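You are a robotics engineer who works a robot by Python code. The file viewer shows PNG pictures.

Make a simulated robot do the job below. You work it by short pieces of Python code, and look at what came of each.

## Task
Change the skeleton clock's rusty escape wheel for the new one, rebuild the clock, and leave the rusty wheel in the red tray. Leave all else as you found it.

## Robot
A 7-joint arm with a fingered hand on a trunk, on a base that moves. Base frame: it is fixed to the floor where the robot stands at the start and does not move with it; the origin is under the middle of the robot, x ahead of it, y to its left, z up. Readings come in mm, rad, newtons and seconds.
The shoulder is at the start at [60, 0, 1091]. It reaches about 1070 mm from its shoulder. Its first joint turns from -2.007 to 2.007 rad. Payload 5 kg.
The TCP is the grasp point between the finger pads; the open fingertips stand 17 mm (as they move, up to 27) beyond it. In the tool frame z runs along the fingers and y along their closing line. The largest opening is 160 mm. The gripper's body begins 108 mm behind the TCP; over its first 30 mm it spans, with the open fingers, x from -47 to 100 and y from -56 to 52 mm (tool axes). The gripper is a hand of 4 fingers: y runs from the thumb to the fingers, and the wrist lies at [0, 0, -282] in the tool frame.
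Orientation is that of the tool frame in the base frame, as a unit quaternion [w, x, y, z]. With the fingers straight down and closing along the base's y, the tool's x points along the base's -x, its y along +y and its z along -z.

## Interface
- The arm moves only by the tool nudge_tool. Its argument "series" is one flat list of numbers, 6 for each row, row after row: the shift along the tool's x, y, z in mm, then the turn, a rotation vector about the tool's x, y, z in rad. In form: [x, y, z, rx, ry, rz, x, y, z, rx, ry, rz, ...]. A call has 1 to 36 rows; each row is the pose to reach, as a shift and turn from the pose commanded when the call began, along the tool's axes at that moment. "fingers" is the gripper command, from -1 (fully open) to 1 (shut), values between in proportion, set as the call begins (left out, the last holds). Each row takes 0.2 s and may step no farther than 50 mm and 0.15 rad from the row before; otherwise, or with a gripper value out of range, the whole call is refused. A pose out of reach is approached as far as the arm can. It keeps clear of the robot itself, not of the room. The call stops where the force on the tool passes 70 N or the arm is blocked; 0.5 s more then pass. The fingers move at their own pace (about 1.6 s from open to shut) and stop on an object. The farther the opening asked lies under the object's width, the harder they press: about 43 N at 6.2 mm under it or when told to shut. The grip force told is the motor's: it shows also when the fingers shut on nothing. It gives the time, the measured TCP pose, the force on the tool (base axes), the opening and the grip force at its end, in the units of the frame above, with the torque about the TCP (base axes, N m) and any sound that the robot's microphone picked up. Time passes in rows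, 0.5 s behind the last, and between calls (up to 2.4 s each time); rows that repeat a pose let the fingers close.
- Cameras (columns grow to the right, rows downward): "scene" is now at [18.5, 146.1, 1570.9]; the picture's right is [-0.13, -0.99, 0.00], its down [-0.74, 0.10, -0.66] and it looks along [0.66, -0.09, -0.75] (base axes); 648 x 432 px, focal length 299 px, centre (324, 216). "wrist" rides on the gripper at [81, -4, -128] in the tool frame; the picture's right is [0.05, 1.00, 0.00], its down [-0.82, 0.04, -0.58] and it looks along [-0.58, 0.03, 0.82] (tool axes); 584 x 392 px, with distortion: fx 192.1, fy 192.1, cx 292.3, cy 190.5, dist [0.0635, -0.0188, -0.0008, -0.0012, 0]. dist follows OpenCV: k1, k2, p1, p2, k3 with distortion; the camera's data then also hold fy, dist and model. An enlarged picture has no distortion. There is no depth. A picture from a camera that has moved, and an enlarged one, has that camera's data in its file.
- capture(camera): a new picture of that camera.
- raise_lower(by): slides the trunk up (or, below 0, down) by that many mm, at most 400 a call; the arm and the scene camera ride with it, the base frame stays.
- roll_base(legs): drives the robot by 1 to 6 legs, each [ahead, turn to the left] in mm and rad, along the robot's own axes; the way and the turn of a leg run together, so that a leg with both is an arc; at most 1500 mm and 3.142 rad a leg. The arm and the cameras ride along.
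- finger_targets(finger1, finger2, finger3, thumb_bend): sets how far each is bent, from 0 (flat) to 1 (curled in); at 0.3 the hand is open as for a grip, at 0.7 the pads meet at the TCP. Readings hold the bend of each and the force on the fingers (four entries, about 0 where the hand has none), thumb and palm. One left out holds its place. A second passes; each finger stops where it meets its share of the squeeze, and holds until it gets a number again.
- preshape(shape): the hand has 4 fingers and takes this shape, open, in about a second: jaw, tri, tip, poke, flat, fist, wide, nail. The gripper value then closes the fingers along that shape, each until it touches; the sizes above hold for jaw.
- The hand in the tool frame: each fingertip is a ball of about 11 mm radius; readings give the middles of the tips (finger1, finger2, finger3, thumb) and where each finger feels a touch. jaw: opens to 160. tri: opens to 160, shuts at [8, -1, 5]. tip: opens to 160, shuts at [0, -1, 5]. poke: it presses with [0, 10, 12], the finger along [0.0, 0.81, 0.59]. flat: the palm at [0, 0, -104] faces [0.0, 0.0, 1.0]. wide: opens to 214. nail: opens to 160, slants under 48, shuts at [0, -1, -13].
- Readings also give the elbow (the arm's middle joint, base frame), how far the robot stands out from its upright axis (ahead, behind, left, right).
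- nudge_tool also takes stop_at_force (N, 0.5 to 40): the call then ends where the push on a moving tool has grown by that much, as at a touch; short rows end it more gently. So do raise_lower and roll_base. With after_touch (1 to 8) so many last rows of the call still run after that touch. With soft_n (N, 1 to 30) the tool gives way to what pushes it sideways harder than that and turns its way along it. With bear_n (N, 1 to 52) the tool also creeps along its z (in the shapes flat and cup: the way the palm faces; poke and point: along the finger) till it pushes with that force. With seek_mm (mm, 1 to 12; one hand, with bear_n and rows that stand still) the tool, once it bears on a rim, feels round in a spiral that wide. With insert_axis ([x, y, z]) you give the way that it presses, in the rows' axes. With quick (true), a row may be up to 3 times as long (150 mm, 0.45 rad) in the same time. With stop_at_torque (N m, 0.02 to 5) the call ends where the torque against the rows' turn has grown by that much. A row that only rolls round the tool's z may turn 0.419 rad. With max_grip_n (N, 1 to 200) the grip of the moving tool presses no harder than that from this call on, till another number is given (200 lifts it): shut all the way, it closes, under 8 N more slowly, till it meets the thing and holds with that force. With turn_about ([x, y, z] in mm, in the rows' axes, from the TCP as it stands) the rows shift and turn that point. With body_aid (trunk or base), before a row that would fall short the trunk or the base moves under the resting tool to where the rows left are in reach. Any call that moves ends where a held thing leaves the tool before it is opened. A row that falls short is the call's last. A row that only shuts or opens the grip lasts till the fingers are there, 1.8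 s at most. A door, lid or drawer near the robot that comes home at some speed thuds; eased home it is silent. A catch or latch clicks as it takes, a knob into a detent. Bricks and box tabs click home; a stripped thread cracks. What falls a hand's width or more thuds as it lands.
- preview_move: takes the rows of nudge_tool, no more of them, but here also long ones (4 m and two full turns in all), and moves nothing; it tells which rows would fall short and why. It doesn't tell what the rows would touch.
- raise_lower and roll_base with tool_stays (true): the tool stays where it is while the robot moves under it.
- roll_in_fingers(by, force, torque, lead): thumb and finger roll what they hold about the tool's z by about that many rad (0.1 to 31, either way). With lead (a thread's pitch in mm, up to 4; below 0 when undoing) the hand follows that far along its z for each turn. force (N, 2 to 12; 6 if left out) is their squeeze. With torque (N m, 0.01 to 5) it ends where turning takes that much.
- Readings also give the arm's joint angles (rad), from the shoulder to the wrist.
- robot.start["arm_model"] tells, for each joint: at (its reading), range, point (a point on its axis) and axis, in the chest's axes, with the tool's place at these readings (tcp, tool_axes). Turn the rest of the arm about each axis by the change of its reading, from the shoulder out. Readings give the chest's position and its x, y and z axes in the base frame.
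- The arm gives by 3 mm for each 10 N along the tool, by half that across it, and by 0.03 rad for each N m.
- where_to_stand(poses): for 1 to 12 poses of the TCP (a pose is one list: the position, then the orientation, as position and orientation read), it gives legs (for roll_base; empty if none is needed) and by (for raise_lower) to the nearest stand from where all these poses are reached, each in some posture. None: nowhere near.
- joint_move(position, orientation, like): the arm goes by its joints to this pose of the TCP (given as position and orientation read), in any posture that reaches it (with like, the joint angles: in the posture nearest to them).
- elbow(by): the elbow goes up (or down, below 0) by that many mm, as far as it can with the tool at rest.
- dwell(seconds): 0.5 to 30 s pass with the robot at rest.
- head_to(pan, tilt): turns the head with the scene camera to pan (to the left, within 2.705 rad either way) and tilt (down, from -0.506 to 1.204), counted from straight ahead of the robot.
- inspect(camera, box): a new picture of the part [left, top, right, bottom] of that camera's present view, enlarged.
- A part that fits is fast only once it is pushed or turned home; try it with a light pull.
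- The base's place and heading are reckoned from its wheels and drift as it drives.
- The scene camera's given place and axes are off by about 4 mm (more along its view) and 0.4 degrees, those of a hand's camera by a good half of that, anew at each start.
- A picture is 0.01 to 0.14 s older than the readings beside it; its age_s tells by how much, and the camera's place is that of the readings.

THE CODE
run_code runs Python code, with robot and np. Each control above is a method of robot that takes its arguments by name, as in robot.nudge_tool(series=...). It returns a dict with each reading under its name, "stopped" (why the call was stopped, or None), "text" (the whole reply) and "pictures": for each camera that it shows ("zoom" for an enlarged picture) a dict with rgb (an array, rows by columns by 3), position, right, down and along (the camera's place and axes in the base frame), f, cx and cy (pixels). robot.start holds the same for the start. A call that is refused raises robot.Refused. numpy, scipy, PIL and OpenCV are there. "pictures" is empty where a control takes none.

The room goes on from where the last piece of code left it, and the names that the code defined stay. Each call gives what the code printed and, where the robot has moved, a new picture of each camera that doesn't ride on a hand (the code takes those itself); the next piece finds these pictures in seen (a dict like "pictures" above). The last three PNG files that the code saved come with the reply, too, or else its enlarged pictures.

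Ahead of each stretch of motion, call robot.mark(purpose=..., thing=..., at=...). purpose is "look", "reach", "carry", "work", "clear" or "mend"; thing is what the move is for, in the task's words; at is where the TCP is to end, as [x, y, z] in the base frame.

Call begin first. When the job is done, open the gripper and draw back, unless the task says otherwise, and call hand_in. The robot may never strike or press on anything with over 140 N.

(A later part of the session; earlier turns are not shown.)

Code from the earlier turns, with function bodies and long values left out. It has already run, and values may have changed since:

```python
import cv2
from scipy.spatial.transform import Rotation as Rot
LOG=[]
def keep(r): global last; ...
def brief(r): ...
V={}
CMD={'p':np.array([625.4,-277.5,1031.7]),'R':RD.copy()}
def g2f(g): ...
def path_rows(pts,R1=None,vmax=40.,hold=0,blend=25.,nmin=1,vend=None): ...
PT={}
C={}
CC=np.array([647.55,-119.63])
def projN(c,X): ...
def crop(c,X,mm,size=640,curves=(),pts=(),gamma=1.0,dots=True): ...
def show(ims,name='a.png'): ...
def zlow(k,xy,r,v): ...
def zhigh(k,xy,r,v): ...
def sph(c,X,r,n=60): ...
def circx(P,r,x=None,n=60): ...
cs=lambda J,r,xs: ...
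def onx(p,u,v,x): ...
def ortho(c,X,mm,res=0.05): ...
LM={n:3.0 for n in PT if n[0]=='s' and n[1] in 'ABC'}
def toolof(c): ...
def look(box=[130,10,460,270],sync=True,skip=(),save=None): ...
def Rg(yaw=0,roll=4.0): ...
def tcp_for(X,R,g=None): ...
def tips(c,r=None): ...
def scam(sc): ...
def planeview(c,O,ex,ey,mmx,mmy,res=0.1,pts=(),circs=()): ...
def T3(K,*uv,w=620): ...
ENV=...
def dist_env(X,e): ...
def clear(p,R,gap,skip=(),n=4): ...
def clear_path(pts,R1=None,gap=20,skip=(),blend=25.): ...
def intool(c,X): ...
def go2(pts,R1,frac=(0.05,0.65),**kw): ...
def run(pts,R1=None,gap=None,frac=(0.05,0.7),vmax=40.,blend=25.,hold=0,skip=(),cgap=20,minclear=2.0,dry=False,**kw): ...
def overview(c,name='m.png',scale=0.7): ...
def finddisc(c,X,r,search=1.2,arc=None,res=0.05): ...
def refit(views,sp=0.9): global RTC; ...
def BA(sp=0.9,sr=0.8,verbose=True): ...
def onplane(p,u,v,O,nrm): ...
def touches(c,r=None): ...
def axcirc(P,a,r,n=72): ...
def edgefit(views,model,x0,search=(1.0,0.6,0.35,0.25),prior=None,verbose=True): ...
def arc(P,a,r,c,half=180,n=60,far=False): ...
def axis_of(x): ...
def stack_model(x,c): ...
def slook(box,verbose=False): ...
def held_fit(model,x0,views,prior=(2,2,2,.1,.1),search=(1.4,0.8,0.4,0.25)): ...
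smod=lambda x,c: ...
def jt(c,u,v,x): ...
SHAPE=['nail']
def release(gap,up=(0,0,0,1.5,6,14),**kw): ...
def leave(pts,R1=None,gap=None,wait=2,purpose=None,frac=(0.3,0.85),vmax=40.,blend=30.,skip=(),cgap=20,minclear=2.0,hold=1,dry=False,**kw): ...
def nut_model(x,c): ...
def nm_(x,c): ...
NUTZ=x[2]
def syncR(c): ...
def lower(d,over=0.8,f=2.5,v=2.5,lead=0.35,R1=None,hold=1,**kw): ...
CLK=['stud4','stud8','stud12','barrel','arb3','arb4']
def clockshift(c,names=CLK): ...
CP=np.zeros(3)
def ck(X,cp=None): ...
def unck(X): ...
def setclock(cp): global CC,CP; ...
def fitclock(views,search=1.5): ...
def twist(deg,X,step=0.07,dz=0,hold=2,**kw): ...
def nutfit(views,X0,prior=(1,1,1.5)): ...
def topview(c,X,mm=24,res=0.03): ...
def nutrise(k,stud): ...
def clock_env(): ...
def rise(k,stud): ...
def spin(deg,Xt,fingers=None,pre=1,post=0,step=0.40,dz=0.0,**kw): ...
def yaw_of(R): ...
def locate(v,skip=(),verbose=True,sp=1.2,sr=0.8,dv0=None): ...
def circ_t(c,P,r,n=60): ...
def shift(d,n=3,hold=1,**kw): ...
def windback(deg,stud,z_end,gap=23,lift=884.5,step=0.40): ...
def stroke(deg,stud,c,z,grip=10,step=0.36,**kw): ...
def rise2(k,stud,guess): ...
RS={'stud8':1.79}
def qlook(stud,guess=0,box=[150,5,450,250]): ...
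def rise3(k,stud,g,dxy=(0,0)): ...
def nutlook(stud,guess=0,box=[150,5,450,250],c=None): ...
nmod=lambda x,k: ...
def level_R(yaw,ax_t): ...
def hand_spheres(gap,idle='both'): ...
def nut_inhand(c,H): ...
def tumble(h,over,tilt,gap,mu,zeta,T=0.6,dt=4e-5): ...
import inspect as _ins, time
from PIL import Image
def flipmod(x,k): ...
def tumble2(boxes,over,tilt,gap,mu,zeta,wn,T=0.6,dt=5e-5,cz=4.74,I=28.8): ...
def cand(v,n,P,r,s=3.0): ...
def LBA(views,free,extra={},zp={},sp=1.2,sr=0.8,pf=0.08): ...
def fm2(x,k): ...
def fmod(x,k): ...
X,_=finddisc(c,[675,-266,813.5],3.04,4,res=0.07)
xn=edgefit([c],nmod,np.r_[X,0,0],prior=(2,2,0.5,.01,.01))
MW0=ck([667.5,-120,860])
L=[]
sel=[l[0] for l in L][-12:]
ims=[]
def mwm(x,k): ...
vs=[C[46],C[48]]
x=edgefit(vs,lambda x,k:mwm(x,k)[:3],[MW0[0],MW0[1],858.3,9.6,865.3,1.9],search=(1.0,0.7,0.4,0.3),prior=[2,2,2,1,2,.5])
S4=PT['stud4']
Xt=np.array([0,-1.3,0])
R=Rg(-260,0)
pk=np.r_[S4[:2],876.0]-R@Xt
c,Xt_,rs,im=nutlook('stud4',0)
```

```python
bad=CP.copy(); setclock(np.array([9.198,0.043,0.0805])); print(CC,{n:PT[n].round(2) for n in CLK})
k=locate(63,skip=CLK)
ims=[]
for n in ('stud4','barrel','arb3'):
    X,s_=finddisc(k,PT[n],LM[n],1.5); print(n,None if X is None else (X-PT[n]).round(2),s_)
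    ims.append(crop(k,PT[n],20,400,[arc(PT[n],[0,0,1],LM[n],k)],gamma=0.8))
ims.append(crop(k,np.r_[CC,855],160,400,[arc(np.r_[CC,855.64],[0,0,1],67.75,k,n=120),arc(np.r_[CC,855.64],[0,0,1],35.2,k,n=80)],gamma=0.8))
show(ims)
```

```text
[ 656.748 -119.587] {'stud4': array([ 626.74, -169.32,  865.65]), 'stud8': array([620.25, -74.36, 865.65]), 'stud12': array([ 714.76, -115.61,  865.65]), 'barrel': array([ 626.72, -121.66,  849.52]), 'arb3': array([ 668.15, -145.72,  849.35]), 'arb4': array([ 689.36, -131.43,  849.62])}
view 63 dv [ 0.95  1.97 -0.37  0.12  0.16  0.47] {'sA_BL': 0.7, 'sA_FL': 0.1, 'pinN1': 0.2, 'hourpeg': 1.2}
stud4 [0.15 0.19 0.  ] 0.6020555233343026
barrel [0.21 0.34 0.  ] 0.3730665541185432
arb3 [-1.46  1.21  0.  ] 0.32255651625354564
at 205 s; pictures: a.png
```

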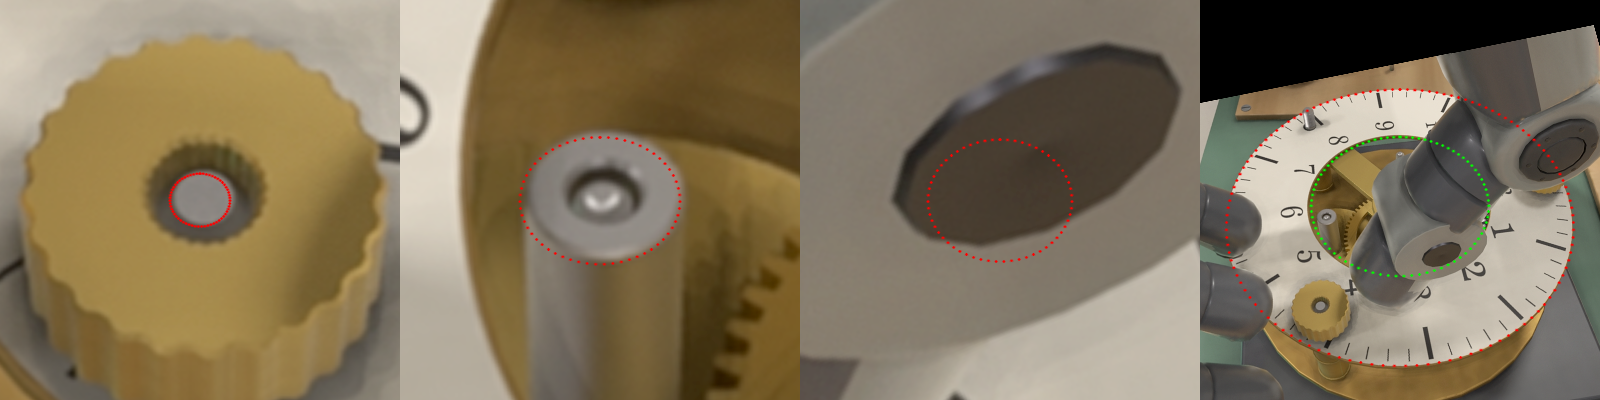

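```python
c=locate(63,skip=['arb3','arb4']); CMD['p']=c['tp'].copy(); syncR(c)
P=c['tp']+c['tR']@Xt; lower(np.r_[(S4-P)[:2],875.9-P[2]],over=0,f=3,v=5,hold=0,R1=Rg(-260,0))
c,Xt_,rs,im=nutlook('stud4',0); ims=[im]
robot.mark(purpose='work',thing="dial nut at 4 o'clock (unscrew)",at=CMD['p'].round(1).tolist())
r=stroke(300,'stud4',c,875.9,grip=16); brief(r)
c,Xt_,rs,im=nutlook('stud4',0.5); ims.append(im); ims.append(crop(c,np.r_[S4[:2],866],60,360,gamma=0.8)); show(ims)
```

```text
view 63 dv [ 0.71  1.93 -0.56  0.16 -0.64  0.61] {'sA_BL': 0.6, 'sA_FL': 0.5, 'pinN1': 0.4, 'hourpeg': 2.0, 'stud4': 0.5, 'barrel': 1.0}
stopped: None | t=206.6 position=[626.3, -170.8, 878.1] orientation=[0.0, 0.767, -0.642, 0.001] force=[0.4, 0.1, -0.4] wrist_torque=[-0.02, 0.04, 0.0] finger_gap=23.7 grasp_force=0.0 finger forces=[0.1, 0.1, 0.1, 0.0, 0.0, 0.0] fingertips=[[30.0, 22.5, 5.7], [0.4, 22.2, 5.4], [-30.8, 22.2, 6.2], [0.7, -25.3, 4.0]]
   > joints allow a turn about the tool's z of: [2.793, -6.109]
view 64 dv [ 1.06  1.93  1.83  0.3  -0.81  0.37] {'sA_BL': 0.5, 'sA_FL': 0.8, 'pinN1': 0.5, 'hourpeg': 2.0, 'stud4': 0.7, 'barrel': 0.9}
tool [ 625.82 -169.37  875.95] cmd [ 625.46 -169.55  875.9 ] rot err mrad [-0.5 -1.5  4. ]
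  yaw 100.2 stud in tool [ 0.08 -0.98 10.3 ] off [0.08 0.04] RISE 0.07 force [0.4, 0.1, -0.4] ff [0.1, 0.1, 0.1, 0.0, 0.0, 0.0] j7 2.443 None []
stopped: None | t=211.2 position=[624.7, -169.6, 883.0] orientation=[0.001, -0.344, 0.939, -0.002] force=[-0.2, 1.9, 10.5] wrist_torque=[0.03, -0.05, -0.01] finger_gap=2.4 grasp_force=4.8 finger forces=[0.0, 4.3, 0.0, 0.0, 7.1, 0.1] fingertips=[[30.0, 6.7, 5.3], [0.1, 12.6, 6.1], [-29.9, 3.4, 4.6], [-0.4, -10.1, 0.8]]
   > touch: [-, [0.9, 7.1, 13.4], -, [0.4, -10.0, 12.7]]
   > joints allow a turn about the tool's z of: [6.283, -0.873]
view 65 dv [ 0.07  1.23 -1.25 -0.08  0.03 -2.46] {'sA_BL': 0.4, 'sA_FL': 0.4, 'pinN1': 0.2, 'hourpeg': 1.3, 'stud12': 2.2, 'arb3': 2.4}
tool [ 625.86 -167.6   880.34] cmd [ 625.9  -168.32  875.9 ] rot err mrad [-1.4 -4.8  3.4]
  yaw 40.2 stud in tool [-0.97  0.   14.7 ] off [-0.07  2.32] RISE -0.52 force [-0.2, 1.9, 10.5] ff [0.0, 4.3, 0.0, 0.0, 7.1, 0.1] j7 -2.255 None []
at 211 s; pictures: scene, a.png
```

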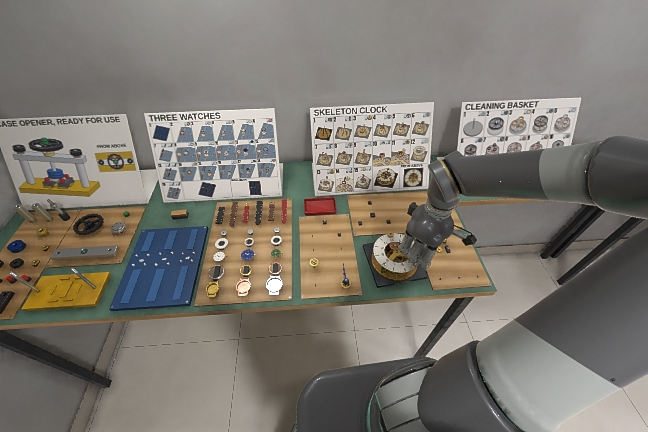

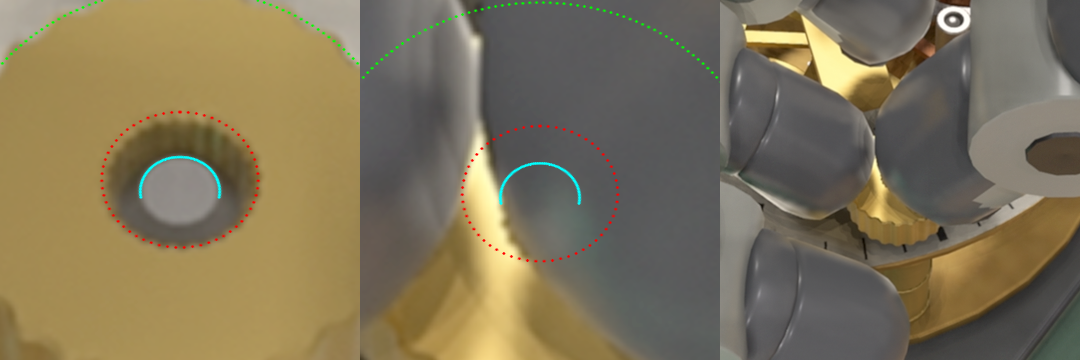

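```python
for r in LOG:
    if 't' in r and 45<r['t']<135:
        ex=[l for l in r['text'].split('\n') if not l.startswith(('t:','position','orientation','force:','wrist_torque','finger_gap','grasp_force','shape','bend','finger forces','fingertips','joint angles','elbow','trunk travel','robot x','stands out','chest','head pan','joints allow','mean'))]
        q=r['orientation']; print(r['t'],r.get('shape'),r['position'],round(yaw_of(Rot.from_quat([q[1],q[2],q[3],q[0]]).as_matrix())),'F',r['force'],'Tz',r['wrist_torque'][2],'gap',r['finger_gap'],'g',r['grasp_force'],r['stopped'],' | '.join(ex)[:260])
```

```text
45.1 nail [615.6, -72.3, 857.0] -65 F [1.8, 1.5, 0.5] Tz 0.06 gap 11.2 g 10.0 None touch: [-, [-1.4, 7.7, -10.8], -, [0.4, -10.0, -10.4]]
46.0 fingers [615.5, -72.4, 857.0] -65 F [2.9, 1.8, -0.4] Tz -0.01 gap 121.5 g 7.4 None touch: [-, [-1.5, 8.5, -11.7], -, [0.2, -9.2, -10.8]]
47.8 fingers [614.2, -74.3, 872.7] -65 F [-0.8, 0.0, -0.2] Tz -0.01 gap 115.6 g 0.1 stopped in row 7: the held thing left the tool; the commanded pose is now the measured one stopped in row 7: the held thing left the tool; the commanded pose is now the measured one
48.7 nail [614.7, -72.1, 878.9] -65 F [-0.3, 0.2, -1.2] Tz 0.0 gap 25.8 g 0.0 None 
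50.3 nail [615.6, -73.9, 856.8] -65 F [0.4, -0.1, 0.1] Tz 0.0 gap 26.0 g 0.0 None 
52.2 nail [615.8, -73.8, 857.1] -65 F [0.4, -1.0, 1.0] Tz 0.03 gap 11.7 g 14.6 None touch: [-, [0.1, 6.7, -11.7], -, [1.2, -11.0, -10.5]]
54.8 nail [614.7, -70.6, 858.5] -27 F [0.1, -0.9, 3.6] Tz -0.01 gap 10.3 g 14.5 None touch: [-, [-0.6, 5.4, -8.8], -, [1.2, -10.1, -9.5]]
91.8 nail [613.4, -73.0, 868.5] 133 F [0.4, 0.5, -0.1] Tz 0.01 gap 0.0 g 6.2 the grip shut on nothing fingers rolled: -3.403 | strokes: 4 | stopped: the grip shut on nothing
92.9 nail [614.9, -73.4, 897.2] 133 F [0.1, 1.5, 0.5] Tz 0.0 gap 25.5 g 0.0 None 
99.4 nail [622.9, -74.8, 882.1] -66 F [-0.9, 0.6, 1.1] Tz -0.01 gap 25.6 g 0.0 None 
101.2 nail [621.2, -74.5, 857.4] -66 F [0.7, -0.2, 0.8] Tz 0.0 gap 24.8 g 0.1 None 
104.0 nail [619.9, -74.5, 857.5] 14 F [-1.4, 0.2, 1.4] Tz -0.01 gap 11.6 g 7.4 None touch: [-, [-0.1, 7.3, -12.1], -, [0.1, -10.7, -12.4]]
105.2 nail [619.9, -74.4, 857.8] 14 F [-1.4, -0.8, 0.6] Tz 0.0 gap 11.3 g 6.4 None touch: [-, [-0.2, 7.7, -11.5], -, [0.4, -10.6, -11.9]]
107.7 nail [620.3, -75.0, 914.5] 14 F [0.6, 0.2, 0.3] Tz -0.01 gap 23.8 g 0.1 None 
108.5 jaw [620.2, -74.8, 914.3] 14 F [-0.3, 0.0, 0.1] Tz 0.01 gap 159.6 g 0.0 None 
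111.9 jaw [619.4, -76.0, 915.4] 100 F [-0.5, -0.8, 0.7] Tz 0.03 gap 25.0 g 0.0 None 
113.9 jaw [620.2, -76.8, 877.9] 100 F [0.7, 0.5, 0.1] Tz -0.01 gap 25.0 g 0.0 None 
115.4 jaw [618.6, -74.6, 877.8] 100 F [1.7, 0.0, 0.5] Tz -0.02 gap 10.1 g 8.9 None touch: [-, [-0.7, 6.7, 8.1], -, [0.2, -9.5, 8.3]]
119.9 jaw [619.9, -74.2, 879.4] 40 F [1.5, -0.3, 3.6] Tz -0.02 gap 6.8 g 9.3 None touch: [-, [-0.4, 6.8, 9.2], -, [-0.2, -9.9, 9.1]]
121.1 jaw [619.9, -74.9, 881.1] 40 F [0.5, 0.4, 0.5] Tz -0.02 gap 5.5 g 5.1 None touch: [-, [0.2, 6.6, 11.0], -, [-0.2, -9.5, 10.6]]
126.3 jaw [619.7, -76.1, 877.7] 100 F [0.3, 0.0, -0.3] Tz 0.03 gap 22.0 g 0.0 None 
131.0 jaw [620.2, -73.7, 879.9] 40 F [0.0, -1.2, 3.0] Tz -0.01 gap 6.5 g 5.5 None touch: [-, [-0.2, 7.2, 8.5], -, [-0.1, -9.4, 8.9]]
at 211 s; pictures: none, as the robot has not moved
```

```python
CMD['p']=np.array([625.9,-167.9,877.0])
release(23,up=(0,3,7.5))
c,Xt_,rs,im=nutlook('stud4',0.4); ims=[im,crop(c,np.r_[S4[:2],866],60,360,gamma=0.8)]
for v in (64,c['v']):
    o,g=ortho(C[v],np.r_[S4[:2],NUTZ],24,24/360); ims.append(dict(im=cv2.resize(o,(360,360))))
show(ims)
```

```text
stopped: None | t=214.0 position=[624.6, -170.0, 885.4] orientation=[0.002, -0.345, 0.939, -0.001] force=[0.4, 0.1, -0.4] wrist_torque=[0.0, -0.01, 0.02] finger_gap=22.5 grasp_force=0.0 finger forces=[0.0, 0.0, 0.0, 0.1, 0.0, 0.0] fingertips=[[28.9, 22.3, 6.1], [0.4, 21.9, 7.6], [-29.9, 21.9, 7.1], [-0.1, -23.9, 4.2]]
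   > joints allow a turn about the tool's z of: [5.934, -0.873]
view 66 dv [ 1.96 -0.65 -0.32  0.36 -0.29  0.08] {'sA_BL': 0.5, 'sA_FL': 0.4, 'pinN1': 0.2, 'hourpeg': 1.6, 'stud4': 0.8, 'stud12': 1.6, 'arb3': 2.0}
tool [ 625.11 -168.52  883.34] cmd [ 625.9 -167.9  884.5] rot err mrad [-3.1 -5.8  6.3]
  yaw 40.4 stud in tool [-0.81 -1.46 17.7 ] off [0.04 0.15] RISE 0.57 force [0.4, 0.1, -0.4] ff [0.0, 0.0, 0.0, 0.1, 0.0, 0.0] j7 -2.267 None []
at 214 s; pictures: scene, a.png
```

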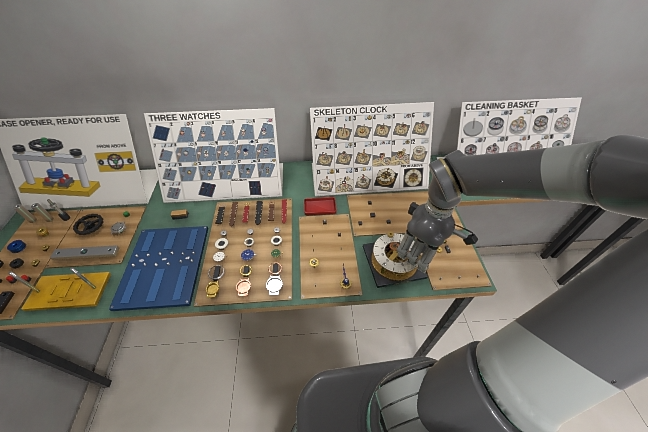

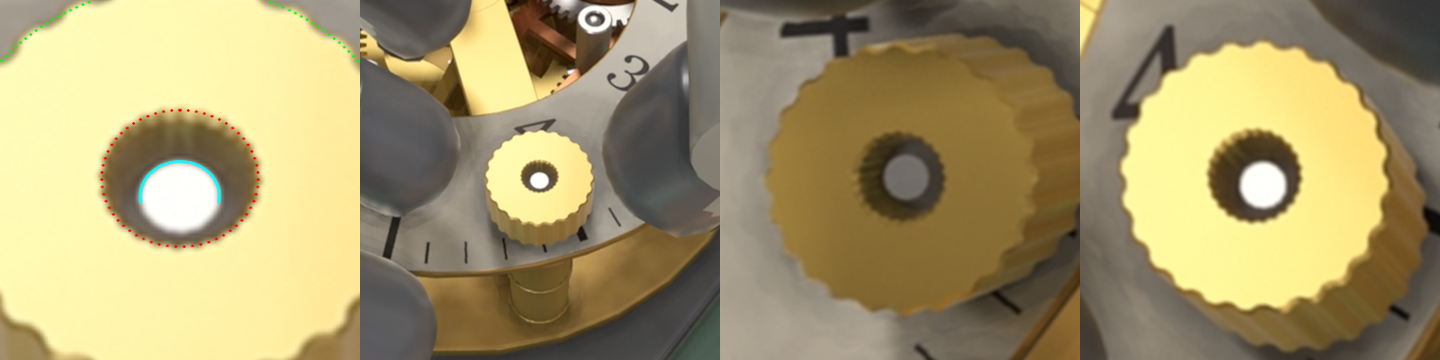

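```python
RS['stud4']=0.57; ims=[]
def cycle(stud,deg,z,grip,guess,lift=884.5):
    r=windback(-deg,stud,z,lift=lift)
    assert r['stopped'] is None
    c,X_,rs,im=nutlook(stud,guess); RS[stud]=rs; ims.append(im)
    assert np.hypot(X_[0],X_[1]+1.3)<2.5 and abs(c['tp'][2]-z)<1.5
    r=stroke(deg,stud,c,z,grip=grip); print('  end',r['position'],r['force'],r['wrist_torque'],r['finger_gap'],r['stopped'],[l for l in r['text'].split('\n') if 'heard' in l or 'touch' in l]); return c
for i in range(3): c=cycle('stud4',300,875.7,7,0.58 if i else 0)
show(ims)
```

```text
view 67 dv [ 0.21  0.74 -0.83  0.07 -0.1  -0.41] {'sA_BL': 0.1, 'sA_FL': 1.0, 'pinN1': 0.8, 'hourpeg': 1.8, 'stud4': 0.4, 'barrel': 0.6}
tool [ 626.01 -169.04  875.74] cmd [ 625.46 -169.54  875.7 ] rot err mrad [-0.9 -2.7  0.4]
  yaw 100.0 stud in tool [ 0.4  -0.68 10.09] off [ 0.04 -0.01] RISE 0.66 force [-0.5, -0.4, -0.1] ff [0.0, 0.0, 0.0, 0.0, 0.1, 0.0] j7 2.459 None []
  end [625.8, -170.1, 879.6] [-0.2, 1.2, 2.5] [0.01, 0.01, 0.0] 8.2 None ['touch: [-, [1.4, 8.0, 8.9], -, [-1.1, -9.7, 9.5]]']
view 68 dv [-0.2   2.46 -0.12  0.18 -0.52 -0.25] {'sA_BL': 0.2, 'sA_FL': 1.1, 'pinN1': 0.9, 'hourpeg': 1.7, 'stud4': 0.7, 'barrel': 0.7}
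tool [ 625.33 -169.03  876.33] cmd [ 625.46 -169.54  875.7 ] rot err mrad [ 2.1 -0.6  0.5]
  yaw 100.0 stud in tool [ 0.56 -1.42 10.68] off [0.09 0.01] RISE 1.28 force [-0.6, -0.4, -2.0] ff [0.0, 0.0, 0.1, 0.1, 0.0, 0.0] j7 2.47 None []
  end [627.2, -170.0, 879.2] [-0.2, 0.7, 3.2] [0.0, -0.05, -0.01] 8.3 None ['touch: [-, [0.7, 7.9, 6.8], -, [-0.9, -8.3, 8.0]]']
view 69 dv [ 1.17  1.6   0.06 -0.04 -0.14 -0.37] {'sA_BL': 0.1, 'sA_FL': 0.7, 'pinN1': 0.7, 'hourpeg': 1.4, 'barrel': 1.3}
tool [ 625.99 -170.53  875.  ] cmd [ 625.46 -169.54  875.7 ] rot err mrad [2.9 1.2 2.7]
  yaw 100.2 stud in tool [-1.05 -1.12  9.35] off [0.15 0.04] RISE 1.87 force [-0.1, 0.5, 0.3] ff [0.0, 0.1, 0.0, 0.0, 0.0, 0.0] j7 2.48 None []
  end [626.4, -168.9, 879.1] [0.3, -1.7, 2.1] [-0.02, -0.02, 0.01] 6.9 None ['touch: [-, [1.4, 8.4, 7.1], -, [-1.6, -9.0, 8.1]]']
at 242 s; pictures: scene, a.png
```

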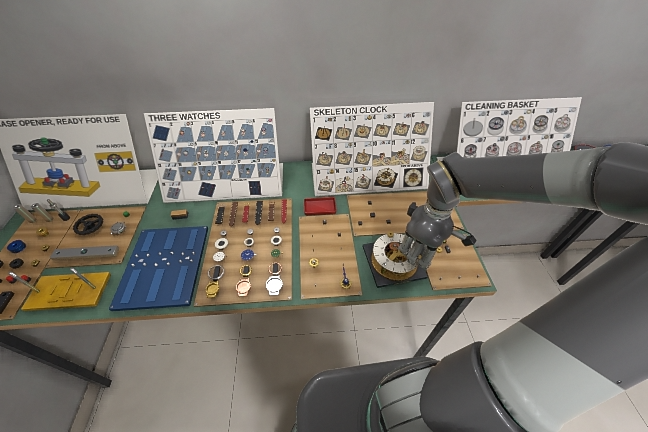

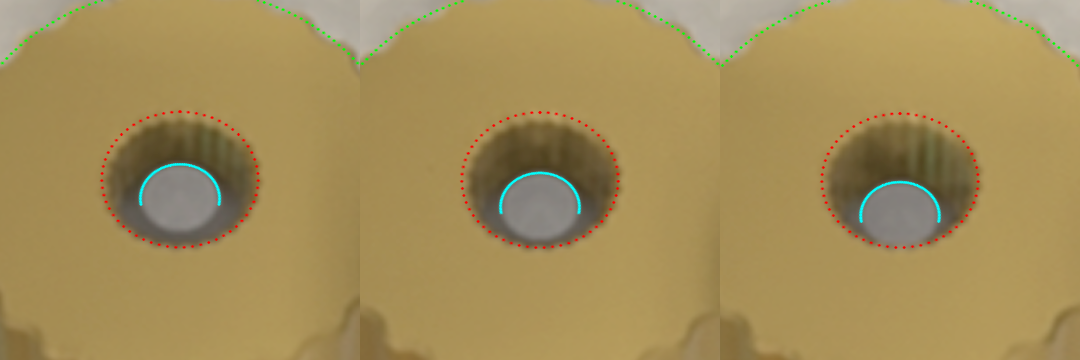

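```python
ims=[]
for z in (875.8,876.0,876.3): c=cycle('stud4',300,z,7,0.58)
show(ims)
```

```text
view 70 dv [ 1.37  2.57  0.03  0.04 -0.16 -0.07] {'sA_BL': 0.2, 'sA_FL': 0.7, 'pinN1': 0.4, 'hourpeg': 1.5, 'barrel': 1.1}
tool [ 625.76 -168.25  876.28] cmd [ 625.46 -169.54  875.8 ] rot err mrad [ 1.6  2.  -0.9]
  yaw 100.0 stud in tool [ 1.14 -0.94 10.63] off [0.12 0.12] RISE 2.36 force [0.3, 0.0, 0.2] ff [0.0, 0.0, 0.0, 0.0, 0.0, 0.0] j7 2.494 None []
  end [626.6, -169.2, 879.3] [1.5, 1.8, 2.5] [0.01, -0.03, -0.01] 8.3 None ['touch: [-, [1.8, 7.5, 7.3], -, [-1.5, -8.8, 7.8]]']
view 71 dv [ 0.68  1.07  0.64 -0.02 -0.14 -0.03] {'sA_BL': 0.2, 'sA_FL': 0.6, 'pinN1': 0.5, 'hourpeg': 1.5, 'barrel': 1.2}
tool [ 624.98 -170.91  876.27] cmd [ 625.46 -169.54  876.  ] rot err mrad [ 3.1 -0.4  1.6]
  yaw 100.1 stud in tool [-1.23 -2.16 10.62] off [0.16 0.03] RISE 2.92 force [-0.4, 1.1, -0.1] ff [0.0, 0.1, 0.0, 0.0, 0.0, 0.0] j7 2.496 None []
  end [626.8, -169.4, 878.9] [0.1, -2.7, 2.2] [-0.06, 0.04, 0.01] 8.7 None ['touch: [-, [-0.3, 7.4, 6.3], -, [0.2, -8.7, 5.5]]']
view 72 dv [ 0.45  1.59 -0.21  0.01  0.19 -0.42] {'sA_BL': 0.3, 'sA_FL': 0.8, 'pinN1': 0.4, 'hourpeg': 2.0, 'barrel': 0.6}
tool [ 625.13 -168.48  875.98] cmd [ 625.46 -169.54  876.3 ] rot err mrad [ 5.1 -0.4  4.4]
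  yaw 100.3 stud in tool [ 1.19 -1.39 10.32] off [-0.02 -0.03] RISE 4.0 force [0.4, 0.6, -0.1] ff [0.0, 0.0, 0.0, 0.0, 0.0, 0.0] j7 2.496 None []
  end [628.0, -169.4, 878.2] [0.1, -2.1, 0.1] [-0.01, 0.0, 0.0] 8.2 None ['touch: [-, [0.3, 8.5, 6.7], -, [-0.2, -8.2, 5.6]]']
at 271 s; pictures: scene, a.png
```

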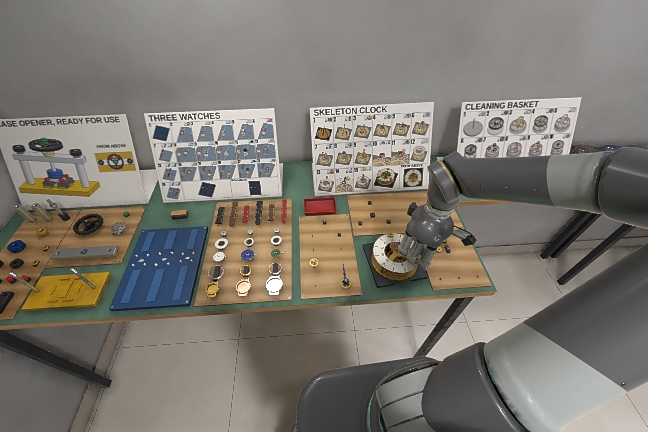

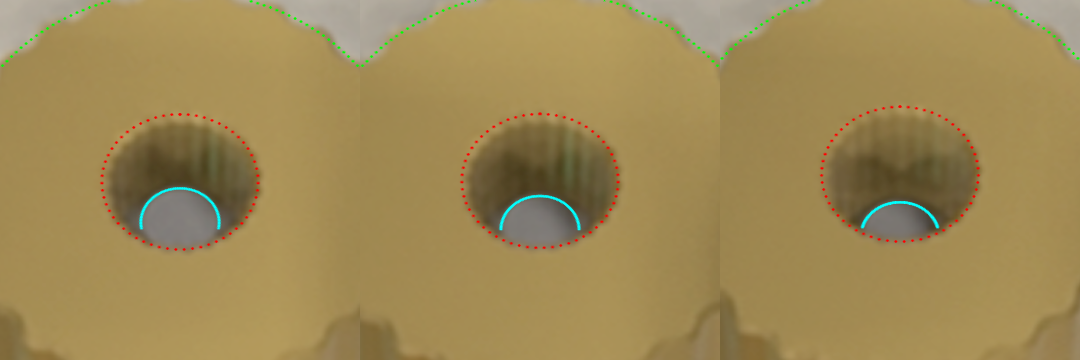

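```python
RS['stud4']=4.0; ENV['nut4']=('cyl',*S4[:2],9.3,802,871)
S12=PT['stud12']
for yaw in (-190,-180,-170,-130,-85,-40,0,10,20):
    R=Rg(yaw,0); p=np.r_[S12[:2],875.7]-R@Xt
    print(yaw,[(k,float(v)) for k,v in clear(p,R,10,skip=('nut12','dial'),n=2)],[(k,float(v)) for k,v in clear(p,R,23,skip=('nut12','dial'),n=2)])
R=Rg(-180,0); pk=np.r_[S12[:2],875.7]-R@Xt
leave([CMD['p']+[0,0,24],[670,-150,906],pk+[0,0,26],pk+[0,0,8]],R,gap=24,wait=1,frac=(0.2,0.9),cgap=24,skip=('nut4',),dry=True)
```

```text
-190 [(('finger', 'mw'), -3.2), (('finger', 'stack'), 13.5)] [(('finger', 'mw'), 0.9), (('finger', 'stack'), 14.9)]
-180 [(('finger', 'mw'), 1.4), (('finger', 'stack'), 17.6)] [(('finger', 'mw'), 6.8), (('finger', 'stack'), 20.7)]
-170 [(('finger', 'mw'), 6.9), (('finger', 'stack'), 22.8)] [(('finger', 'mw'), 12.8), (('thumb', 'mw'), 25.8)]
-130 [(('thumb', 'mw'), 12.3), (('finger', 'mw'), 28.5)] [(('thumb', 'mw'), 10.6), (('thumb', 'stack'), 27.2)]
-85 [(('thumb', 'mw'), 5.6), (('thumb', 'stack'), 14.4)] [(('thumb', 'mw'), -0.0), (('thumb', 'stack'), 11.4)]
-40 [(('thumb', 'mw'), 12.6), (('thumb', 'stack'), 26.8)] [(('thumb', 'mw'), 11.2), (('thumb', 'stack'), 25.5)]
0 [(('finger', 'mw'), 6.1), (('finger', 'stack'), 21.6)] [(('finger', 'mw'), 11.9), (('finger', 'stack'), 25.7)]
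10 [(('finger', 'mw'), 0.7), (('finger', 'stack'), 16.6)] [(('finger', 'mw'), 5.9), (('finger', 'stack'), 19.4)]
20 [(('finger', 'mw'), -3.7), (('finger', 'stack'), 12.9)] [(('finger', 'mw'), 0.1), (('finger', 'stack'), 13.7)]
31 rows; clearance [(('thumb', 'dial'), 1.8), (('finger', 'dial'), 3.7), (('thumb', 'nut12'), 5.6), (('finger', 'stack'), 6.0), (('finger', 'nut12'), 6.0)]
at 271 s; pictures: none, as the robot has not moved
```

```python
R=Rg(-177,0); pk=np.r_[S12[:2],875.7]-R@Xt
robot.mark(purpose='reach',thing="dial nut at 12 o'clock",at=pk.round(1).tolist())
leave([CMD['p']+[0,0,26],[670,-150,909],pk+[0,0,28],pk+[0,0,7]],R,gap=24,wait=1,frac=(0.2,0.9),cgap=24,skip=('nut4',),minclear=1.5)
RS['stud12']=0.0
c,X_,rs,im=nutlook('stud12',0,box=[130,5,460,270]); ims=[im]; overview(c,'m.png',0.5); syncR(c)
show([im,crop(c,np.r_[S4[:2],866],40,360,gamma=0.8)])
```

```text
32 rows; clearance [(('thumb', 'dial'), 1.8), (('finger', 'dial'), 3.7), (('thumb', 'nut12'), 4.9), (('finger', 'nut12'), 5.5), (('finger', 'stack'), 8.5)]
stopped: None | t=275.5 position=[664.1, -154.6, 907.8] orientation=[0.003, -0.703, 0.711, 0.0] force=[-0.4, -0.5, -1.1] wrist_torque=[0.02, -0.03, -0.02] finger_gap=24.9 grasp_force=0.1 finger forces=[0.0, 0.0, 0.0, 0.0, 0.0, 0.0] fingertips=[[29.5, 21.2, 5.9], [0.5, 21.8, 5.7], [-30.2, 22.2, 6.1], [-0.5, -24.2, 4.1]]
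   > out of reach, approached as far as the arm can: row 17 (row 17: joint 7 at its end (1 is at the shoulder); short by 8.0 mm and 0.175 rad)
   > joints allow a turn about the tool's z of: [6.283, 0.0]
view 73 dv [-0.66  1.23 -1.05  0.17  0.26  0.21] {'sA_BL': 0.4, 'sA_FL': 0.5, 'pinN1': 0.0, 'hourpeg': 1.6, 'arb3': 0.5}
tool [ 663.52 -152.69  906.7 ] cmd [ 714.83 -116.91  882.7 ] rot err mrad [ 9.3000e+00 -1.4000e+00 -1.6336e+03]
  yaw 89.4 stud in tool [-36.4  -51.    41.58] off [ 0.43 -1.02] RISE 0.03 force [-0.4, -0.5, -1.1] ff [0.0, 0.0, 0.0, 0.0, 0.0, 0.0] j7 -3.016 None []
at 275 s; pictures: scene, m.png, a.png
```

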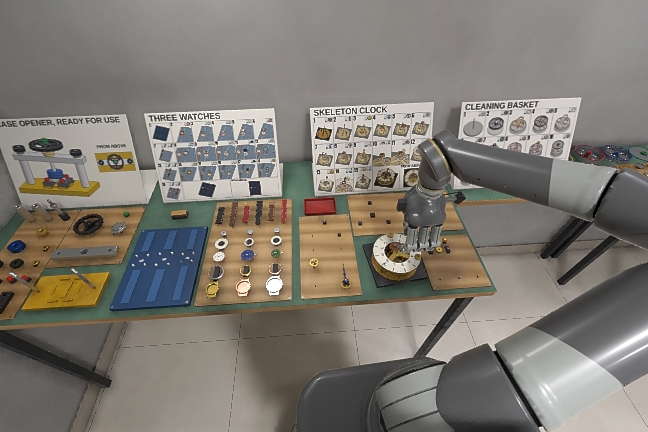

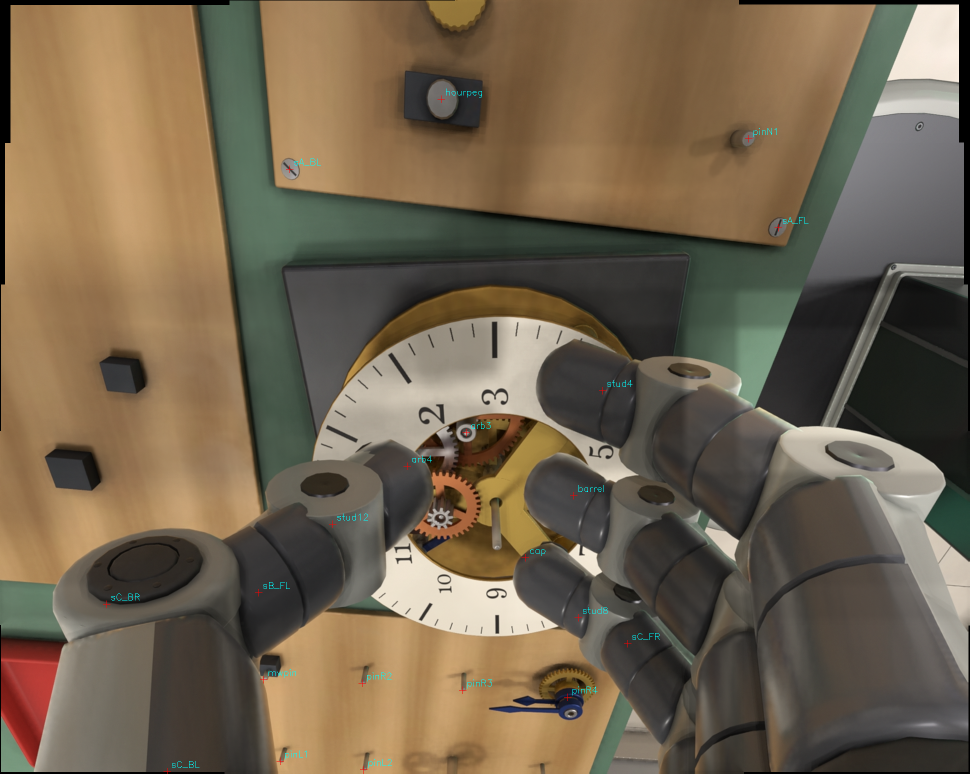

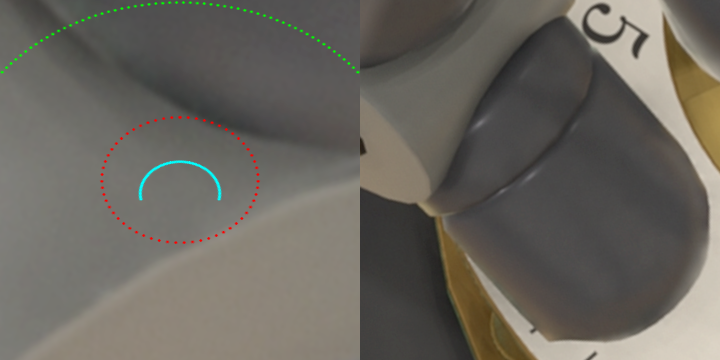

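```python
def travel(pts,yaw1,roll1=None,dyaw=None,gap=None,wait=0,hold=1,at=None,vmax=40.,blend=25.,skip=(),cgap=20,minclear=2.0,frac=(0.0,1.0),nmin=1,dry=False,R1=None,**kw):
    """path with a chosen way of turning; yaw counted on the wrist's range (-280..+70). What the rows can't turn on the way is rolled fast at share 'at' of the path."""
    if np.ndim(pts)==1: pts=[pts]
    R0=CMD['R']; y0=yaw_of(R0)
    if dyaw is None:
        y0=y0-360 if y0>70 else y0; dyaw=yaw1-y0
    R1=Rg(yaw1,0 if roll1 is None else roll1) if R1 is None else R1
    a=-np.radians(dyaw); Rr=(R0@Rot.from_euler('z',a).as_matrix()).T@R1; e=Rot.from_matrix(Rr).as_rotvec()
    if at is None: nmin=max(nmin,int(np.ceil(1.12*np.hypot(a,np.linalg.norm(e))/0.145/(frac[1]-frac[0]))))
    rows,p1,_=path_rows(pts,None,vmax,0,blend,nmin); n=len(rows)
    t=np.clip((np.arange(1,n+1)/n-frac[0])/(frac[1]-frac[0]),0,1); s=0.8*t+0.2*(3*t*t-2*t**3)
    cap=0.14/np.diff(np.r_[0,s]).max(); cap=np.sqrt(max(cap**2-e@e,0)); a1=np.sign(a)*min(abs(a),cap); a2=a-a1
    seq=[(rows[i,:3],a1*s[i],s[i]) for i in range(n)]
    if abs(a2)>1e-3:
        i=int(round(at*n))-1; m=int(np.ceil(abs(a2)/0.40+0.6)); w_=np.ones(m); w_[0]=w_[-1]=0.7; u=np.cumsum(w_)/w_.sum()
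        seq=seq[:i+1]+[(seq[i][0],seq[i][1]+a2*q,seq[i][2]) for q in u]+[(p_,b+a2,s_) for p_,b,s_ in seq[i+1:]]
    out=[]; best={}; prev=(np.zeros(3),0,0)
    for p_,b,s_ in seq:
        Rm=Rot.from_rotvec(Rot.from_euler('z',a).apply(e)*s_)*Rot.from_euler('z',b); rv=Rm.as_rotvec(); an=np.linalg.norm(rv)
        out.append(np.r_[p_,rv])
        for q in (0.33,0.67,1):
            pp,bb,ss=[x0+(x1-x0)*q for x0,x1 in zip(prev,(p_,b,s_))]
            for k,v in clear(CMD['p']+R0@pp,R0@(Rot.from_rotvec(Rot.from_euler('z',a).apply(e)*ss)*Rot.from_euler('z',bb)).as_matrix(),cgap,skip): best[k]=min(best.get(k,1e9),float(v))
        prev=(p_,b,s_)
    out=np.vstack([np.zeros((wait,6)),out]+[out[-1:]]*hold); best=sorted(best.items(),key=lambda t:t[1])[:4]; print(len(out),'rows; turn',round(dyaw),'clearance',best)
    assert np.allclose(R0@Rot.from_rotvec(out[-1,3:]).as_matrix(),R1,atol=1e-6)
    if dry: return out
    assert best[0][1]>=minclear,'too close'
    if gap is not None: kw['fingers']=g2f(gap)
    r=keep(robot.nudge_tool(series=[float(x) for x in out.ravel()],**kw)); CMD['p']=np.array(p1,float); CMD['R']=R1; brief(r); return r
c=C[73]; CMD['p']=c['tp'].copy(); CMD['R']=c['tR'].copy()
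o=travel([pk+[0,0,31],pk+[0,0,21]],-177,dyaw=-177-yaw_of(CMD['R']),at=0.8,nmin=10,cgap=24,dry=True); print(o.round(2))
pv=robot.preview_move(series=[float(x) for x in o.ravel()]); print(pv['text'][:600])
```

```text
21 rows; turn -266 clearance [(('finger', 'stack'), 9.1), (('thumb', 'nut12'), 15.6), (('finger', 'nut12'), 15.7), (('finger', 'nut4'), 18.9)]
[[-1.150e+00 -1.610e+00  2.000e-02 -0.000e+00  0.000e+00  1.100e-01]
 [-4.270e+00 -5.980e+00  6.000e-02 -0.000e+00  0.000e+00  2.300e-01]
 [-8.860e+00 -1.242e+01  1.300e-01 -0.000e+00  0.000e+00  3.600e-01]
 [-1.444e+01 -2.025e+01  2.100e-01 -0.000e+00  0.000e+00  5.000e-01]
 [-2.051e+01 -2.876e+01  3.000e-01 -0.000e+00  0.000e+00  6.400e-01]
 [-2.658e+01 -3.727e+01  3.900e-01 -0.000e+00  0.000e+00  7.800e-01]
 [-3.216e+01 -4.510e+01  4.700e-01 -0.000e+00  1.000e-02  9.200e-01]
 [-3.609e+01 -5.061e+01  3.220e+00 -0.000e+00  1.000e-02  1.050e+00]
 [-3.609e+01 -5.061e+01  3.220e+00 -0.000e+00  1.000e-02  1.300e+00]
 [-3.609e+01 -5.061e+01  3.220e+00 -0.000e+00  1.000e-02  1.660e+00]
 [-3.609e+01 -5.061e+01  3.220e+00  0.000e+00  1.000e-02  2.020e+00]
 [-3.609e+01 -5.061e+01  3.220e+00  0.000e+00  1.000e-02  2.370e+00]
 [-3.609e+01 -5.061e+01  3.220e+00  0.000e+00  1.000e-02  2.730e+00]
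 [-3.609e+01 -5.061e+01  3.220e+00  1.000e-02  1.000e-02  3.090e+00]
 [-3.609e+01 -5.061e+01  3.220e+00 -1.000e-02 -1.000e-02 -2.830e+00]
 [-3.609e+01 -5.061e+01  3.220e+00 -1.000e-02 -1.000e-02 -2.470e+00]
 [-3.609e+01 -5.061e+01  3.220e+00 -1.000e-02 -0.000e+00 -2.120e+00]
 [-3.609e+01 -5.061e+01  3.220e+00 -1.000e-02 -0.000e+00 -1.860e+00]
 [-3.628e+01 -5.087e+01  8.550e+00 -1.000e-02 -0.000e+00 -1.740e+00]
 [-3.627e+01 -5.085e+01  1.053e+01 -1.000e-02 -0.000e+00 -1.630e+00]
 [-3.627e+01 -5.085e+01  1.053e+01 -1.000e-02 -0.000e+00 -1.630e+00]]
would fall short: row 15, 16, 17, 18, 19, 20, 21 (row 15: joint 7 at its end (1 is at the shoulder); short by 0.0 mm and 2.793 rad; another posture of the arm reaches the last pose; with body_aid the robot looks for a place from which the rows are in reach)
fingertips at the last pose, as now bent (base frame): [[747.0, -139.0, 893.0], [717.0, -140.0, 893.0], [687.0, -142.0, 893.0], [715.0, -94.0, 895.0]]
at 275 s; pictures: scene
```

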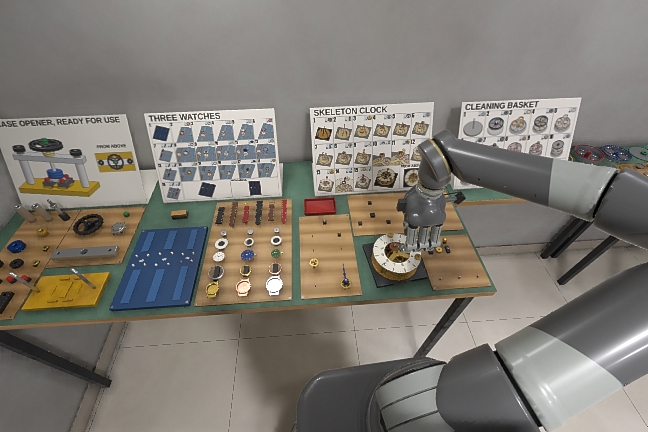

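```python
src=_ins.getsource(travel).replace("an=np.linalg.norm(rv)\n","an=np.linalg.norm(rv)\n        if an>0.5 and rv[2]*b<0: rv=rv*(1-2*np.pi/an)\n")
TRAVEL_SRC=src; exec(src,globals())
o=travel([pk+[0,0,31],pk+[0,0,14]],-177,dyaw=-177-yaw_of(CMD['R']),at=0.8,nmin=10,cgap=24,dry=True); print(o[12:].round(2))
pv=robot.preview_move(series=[float(x) for x in o.ravel()]); print(pv['text'][:400])
if 'fall short' not in pv['text'].split('\n')[0] or 'no row' in pv['text'].lower():
    travel([pk+[0,0,31],pk+[0,0,14]],-177,dyaw=-177-yaw_of(CMD['R']),at=0.8,nmin=10,cgap=24)
    c,X_,rs,im=nutlook('stud12',0,box=[130,5,460,270]); ims=[im]; overview(c,'m.png',0.5); syncR(c)
    show([im,crop(c,np.r_[S4[:2],866],40,360,gamma=0.8)])
```

```text
21 rows; turn -266 clearance [(('finger', 'stack'), 9.1), (('thumb', 'nut12'), 9.8), (('finger', 'nut12'), 10.0), (('thumb', 'dial'), 14.5)]
[[-3.627e+01 -5.086e+01  9.590e+00  0.000e+00  1.000e-02  2.730e+00]
 [-3.627e+01 -5.086e+01  9.590e+00  1.000e-02  1.000e-02  3.090e+00]
 [-3.627e+01 -5.086e+01  9.590e+00  1.000e-02  1.000e-02  3.450e+00]
 [-3.627e+01 -5.086e+01  9.590e+00  1.000e-02  1.000e-02  3.810e+00]
 [-3.627e+01 -5.086e+01  9.590e+00  1.000e-02  1.000e-02  4.170e+00]
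 [-3.627e+01 -5.086e+01  9.590e+00  2.000e-02  1.000e-02  4.420e+00]
 [-3.625e+01 -5.082e+01  1.539e+01  2.000e-02  1.000e-02  4.540e+00]
 [-3.624e+01 -5.081e+01  1.753e+01  3.000e-02  1.000e-02  4.650e+00]
 [-3.624e+01 -5.081e+01  1.753e+01  3.000e-02  1.000e-02  4.650e+00]]
every row is in reach
fingertips at the last pose, as now bent (base frame): [[747.0, -139.0, 886.0], [717.0, -141.0, 886.0], [687.0, -142.0, 886.0], [715.0, -94.0, 888.0]]
21 rows; turn -266 clearance [(('finger', 'stack'), 9.1), (('thumb', 'nut12'), 9.8), (('finger', 'nut12'), 10.0), (('thumb', 'dial'), 14.5)]
stopped: None | t=279.8 position=[716.1, -119.5, 892.2] orientation=[0.001, 1.0, 0.02, 0.001] force=[-0.3, -0.1, -0.4] wrist_torque=[0.0, -0.03, 0.02] finger_gap=24.9 grasp_force=0.1 finger forces=[0.0, 0.0, 0.0, 0.1, 0.0, 0.1] fingertips=[[29.5, 21.2, 5.9], [0.5, 21.8, 5.7], [-30.2, 22.2, 6.1], [-0.5, -24.2, 4.1]]
   > joints allow a turn about the tool's z of: [1.222, -4.712]
view 74 dv [ 0.17  2.47  0.9   0.52  0.09 -0.53] {'sA_BL': 2.5, 'sB_FL': 1.0, 'pinR2': 0.2, 'pinR3': 0.5, 'stud12': 0.8, 'barrel': 0.6}
tool [ 716.41 -118.06  890.1 ] cmd [ 714.83 -116.91  889.7 ] rot err mrad [ -0.7  -1.2 -10.5]
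  yaw -177.6 stud in tool [-1.7  -2.63 24.45] off [-0.12  0.09] RISE -0.08 force [-0.3, -0.1, -0.4] ff [0.0, 0.0, 0.0, 0.1, 0.0, 0.1] j7 1.712 None []
at 280 s; pictures: scene, m.png, a.png
```

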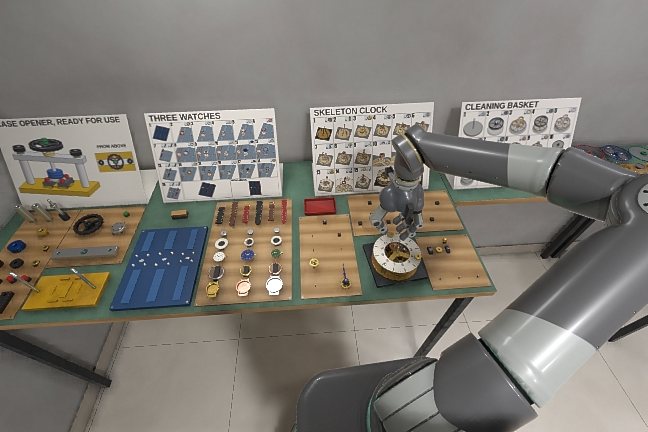

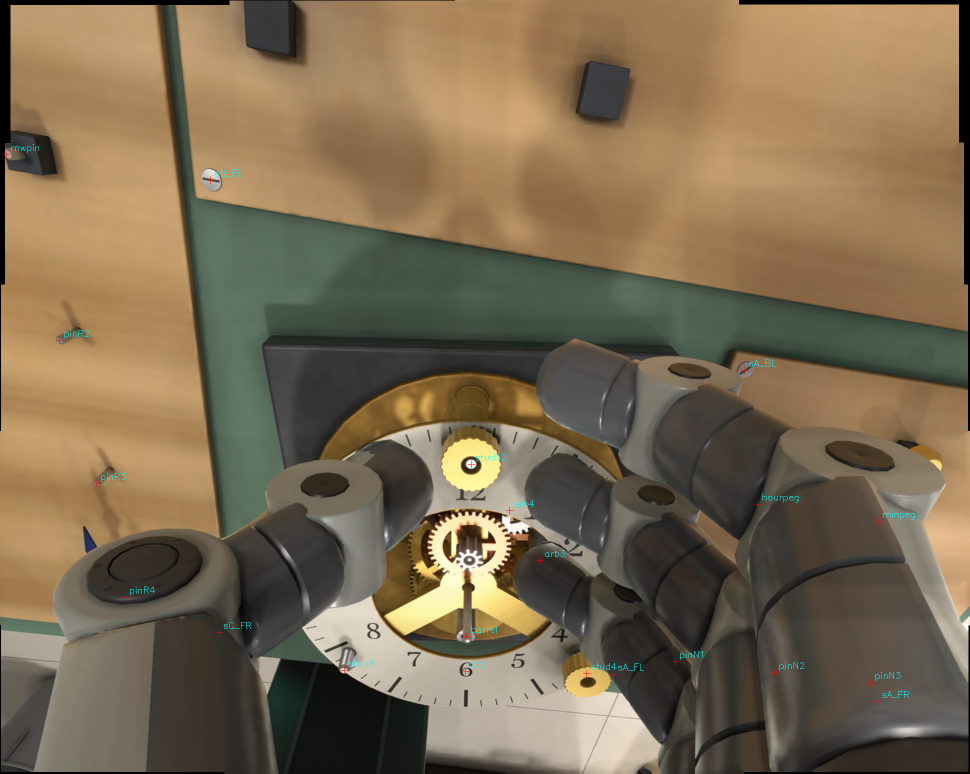

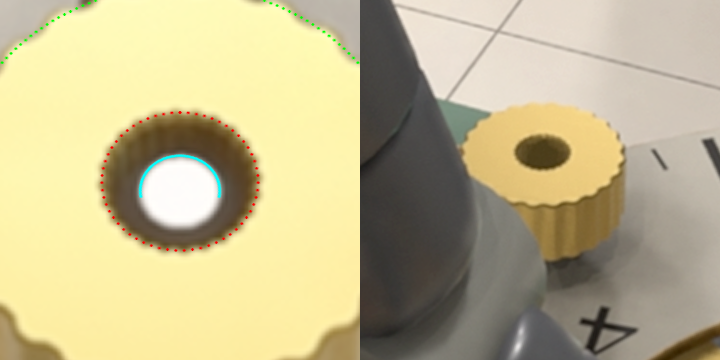

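```python
def stroke(deg,stud,c,z,grip=10,step=0.36,fg=1,pre=3,**kw):
    a=np.radians(deg); n=max(2,int(np.ceil(abs(a)/step+1))); w_=np.ones(n); w_[0]=w_[-1]=0.5; s=np.cumsum(w_)/w_.sum()
    Xt=np.array([0,-1.3,0]); R=CMD['R']; P=c['tp']+c['tR']@Xt; d=np.r_[(PT[stud]-P)[:2],z-P[2]]
    rows=[np.r_[R.T@d,0,0,0]]*pre+[np.r_[R.T@d,0,0,-a*t] for t in s]
    r=keep(robot.nudge_tool(series=[float(x) for x in np.ravel(rows)],turn_about=Xt.tolist(),fingers=fg,max_grip_n=grip,**kw))
    CMD['R']=R@Rot.from_euler('z',-a).as_matrix(); CMD['p']=P+d-CMD['R']@Xt; return r
P=c['tp']+c['tR']@Xt; lower(np.r_[(S12-P)[:2],875.7-P[2]],over=0,f=3,v=5,hold=0,R1=Rg(-177,0))
c,Xt_,rs,im=nutlook('stud12',0); ims=[im]
robot.mark(purpose='work',thing="dial nut at 12 o'clock (unscrew)",at=CMD['p'].round(1).tolist())
r=stroke(183,'stud12',c,875.7,grip=14,fg=g2f(9)); brief(r)
c=look([150,5,450,250],sync=False,skip=['stud12','stud4','arb4']); show([im,crop(c,np.r_[S12[:2],866],90,720,gamma=0.8)][1:])
```

```text
stopped: None | t=280.9 position=[715.0, -117.6, 878.1] orientation=[-0.001, 1.0, 0.027, -0.004] force=[0.1, 0.0, 0.1] wrist_torque=[0.0, -0.01, 0.0] finger_gap=24.9 grasp_force=0.1 finger forces=[0.1, 0.1, 0.1, 0.0, 0.1, 0.0] fingertips=[[29.5, 21.2, 5.9], [0.5, 21.8, 5.7], [-30.2, 22.2, 6.1], [-0.5, -24.2, 4.1]]
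   > joints allow a turn about the tool's z of: [1.222, -4.712]
view 75 dv [ 0.41  0.75  0.47  0.67 -0.01 -0.29] {'sA_BL': 3.3, 'sB_FL': 1.3, 'pinR3': 0.3, 'stud12': 0.6, 'barrel': 0.8}
tool [ 713.71 -116.97  875.53] cmd [ 714.81 -116.91  875.7 ] rot err mrad [ 0.3  8.4 -0.4]
  yaw -177.0 stud in tool [ 1.11 -1.36  9.88] off [-0.1   0.06] RISE -0.06 force [0.1, 0.0, 0.1] ff [0.1, 0.1, 0.1, 0.0, 0.1, 0.0] j7 1.719 None []
stopped: None | t=283.8 position=[714.1, -113.7, 881.2] orientation=[0.0, -0.056, 0.998, -0.004] force=[-3.3, 1.2, 7.9] wrist_torque=[-0.02, 0.05, -0.02] finger_gap=7.8 grasp_force=0.9 finger forces=[0.0, 1.6, 0.0, 0.0, 6.8, 0.0] fingertips=[[29.7, 12.0, 6.3], [0.4, 11.9, 5.4], [-29.6, 13.9, 5.3], [-0.3, -13.7, 2.1]]
   > touch: [-, [-1.0, 7.1, 11.9], -, [0.5, -11.0, 11.6]]
   > joints allow a turn about the tool's z of: [4.363, -1.396]
view 76 dv [ 1.12 -0.06 -0.41  0.25 -0.27  1.64] {'sA_BL': 0.1, 'hourpeg': 1.1, 'stud8': 4.0, 'arb3': 0.8, 'barrel': 1.9}
tool [ 714.7  -112.86  879.08] cmd [ 714.62 -114.32  875.7 ] rot err mrad [-7.6 -0.   8.7]
at 284 s; pictures: scene, a.png
```

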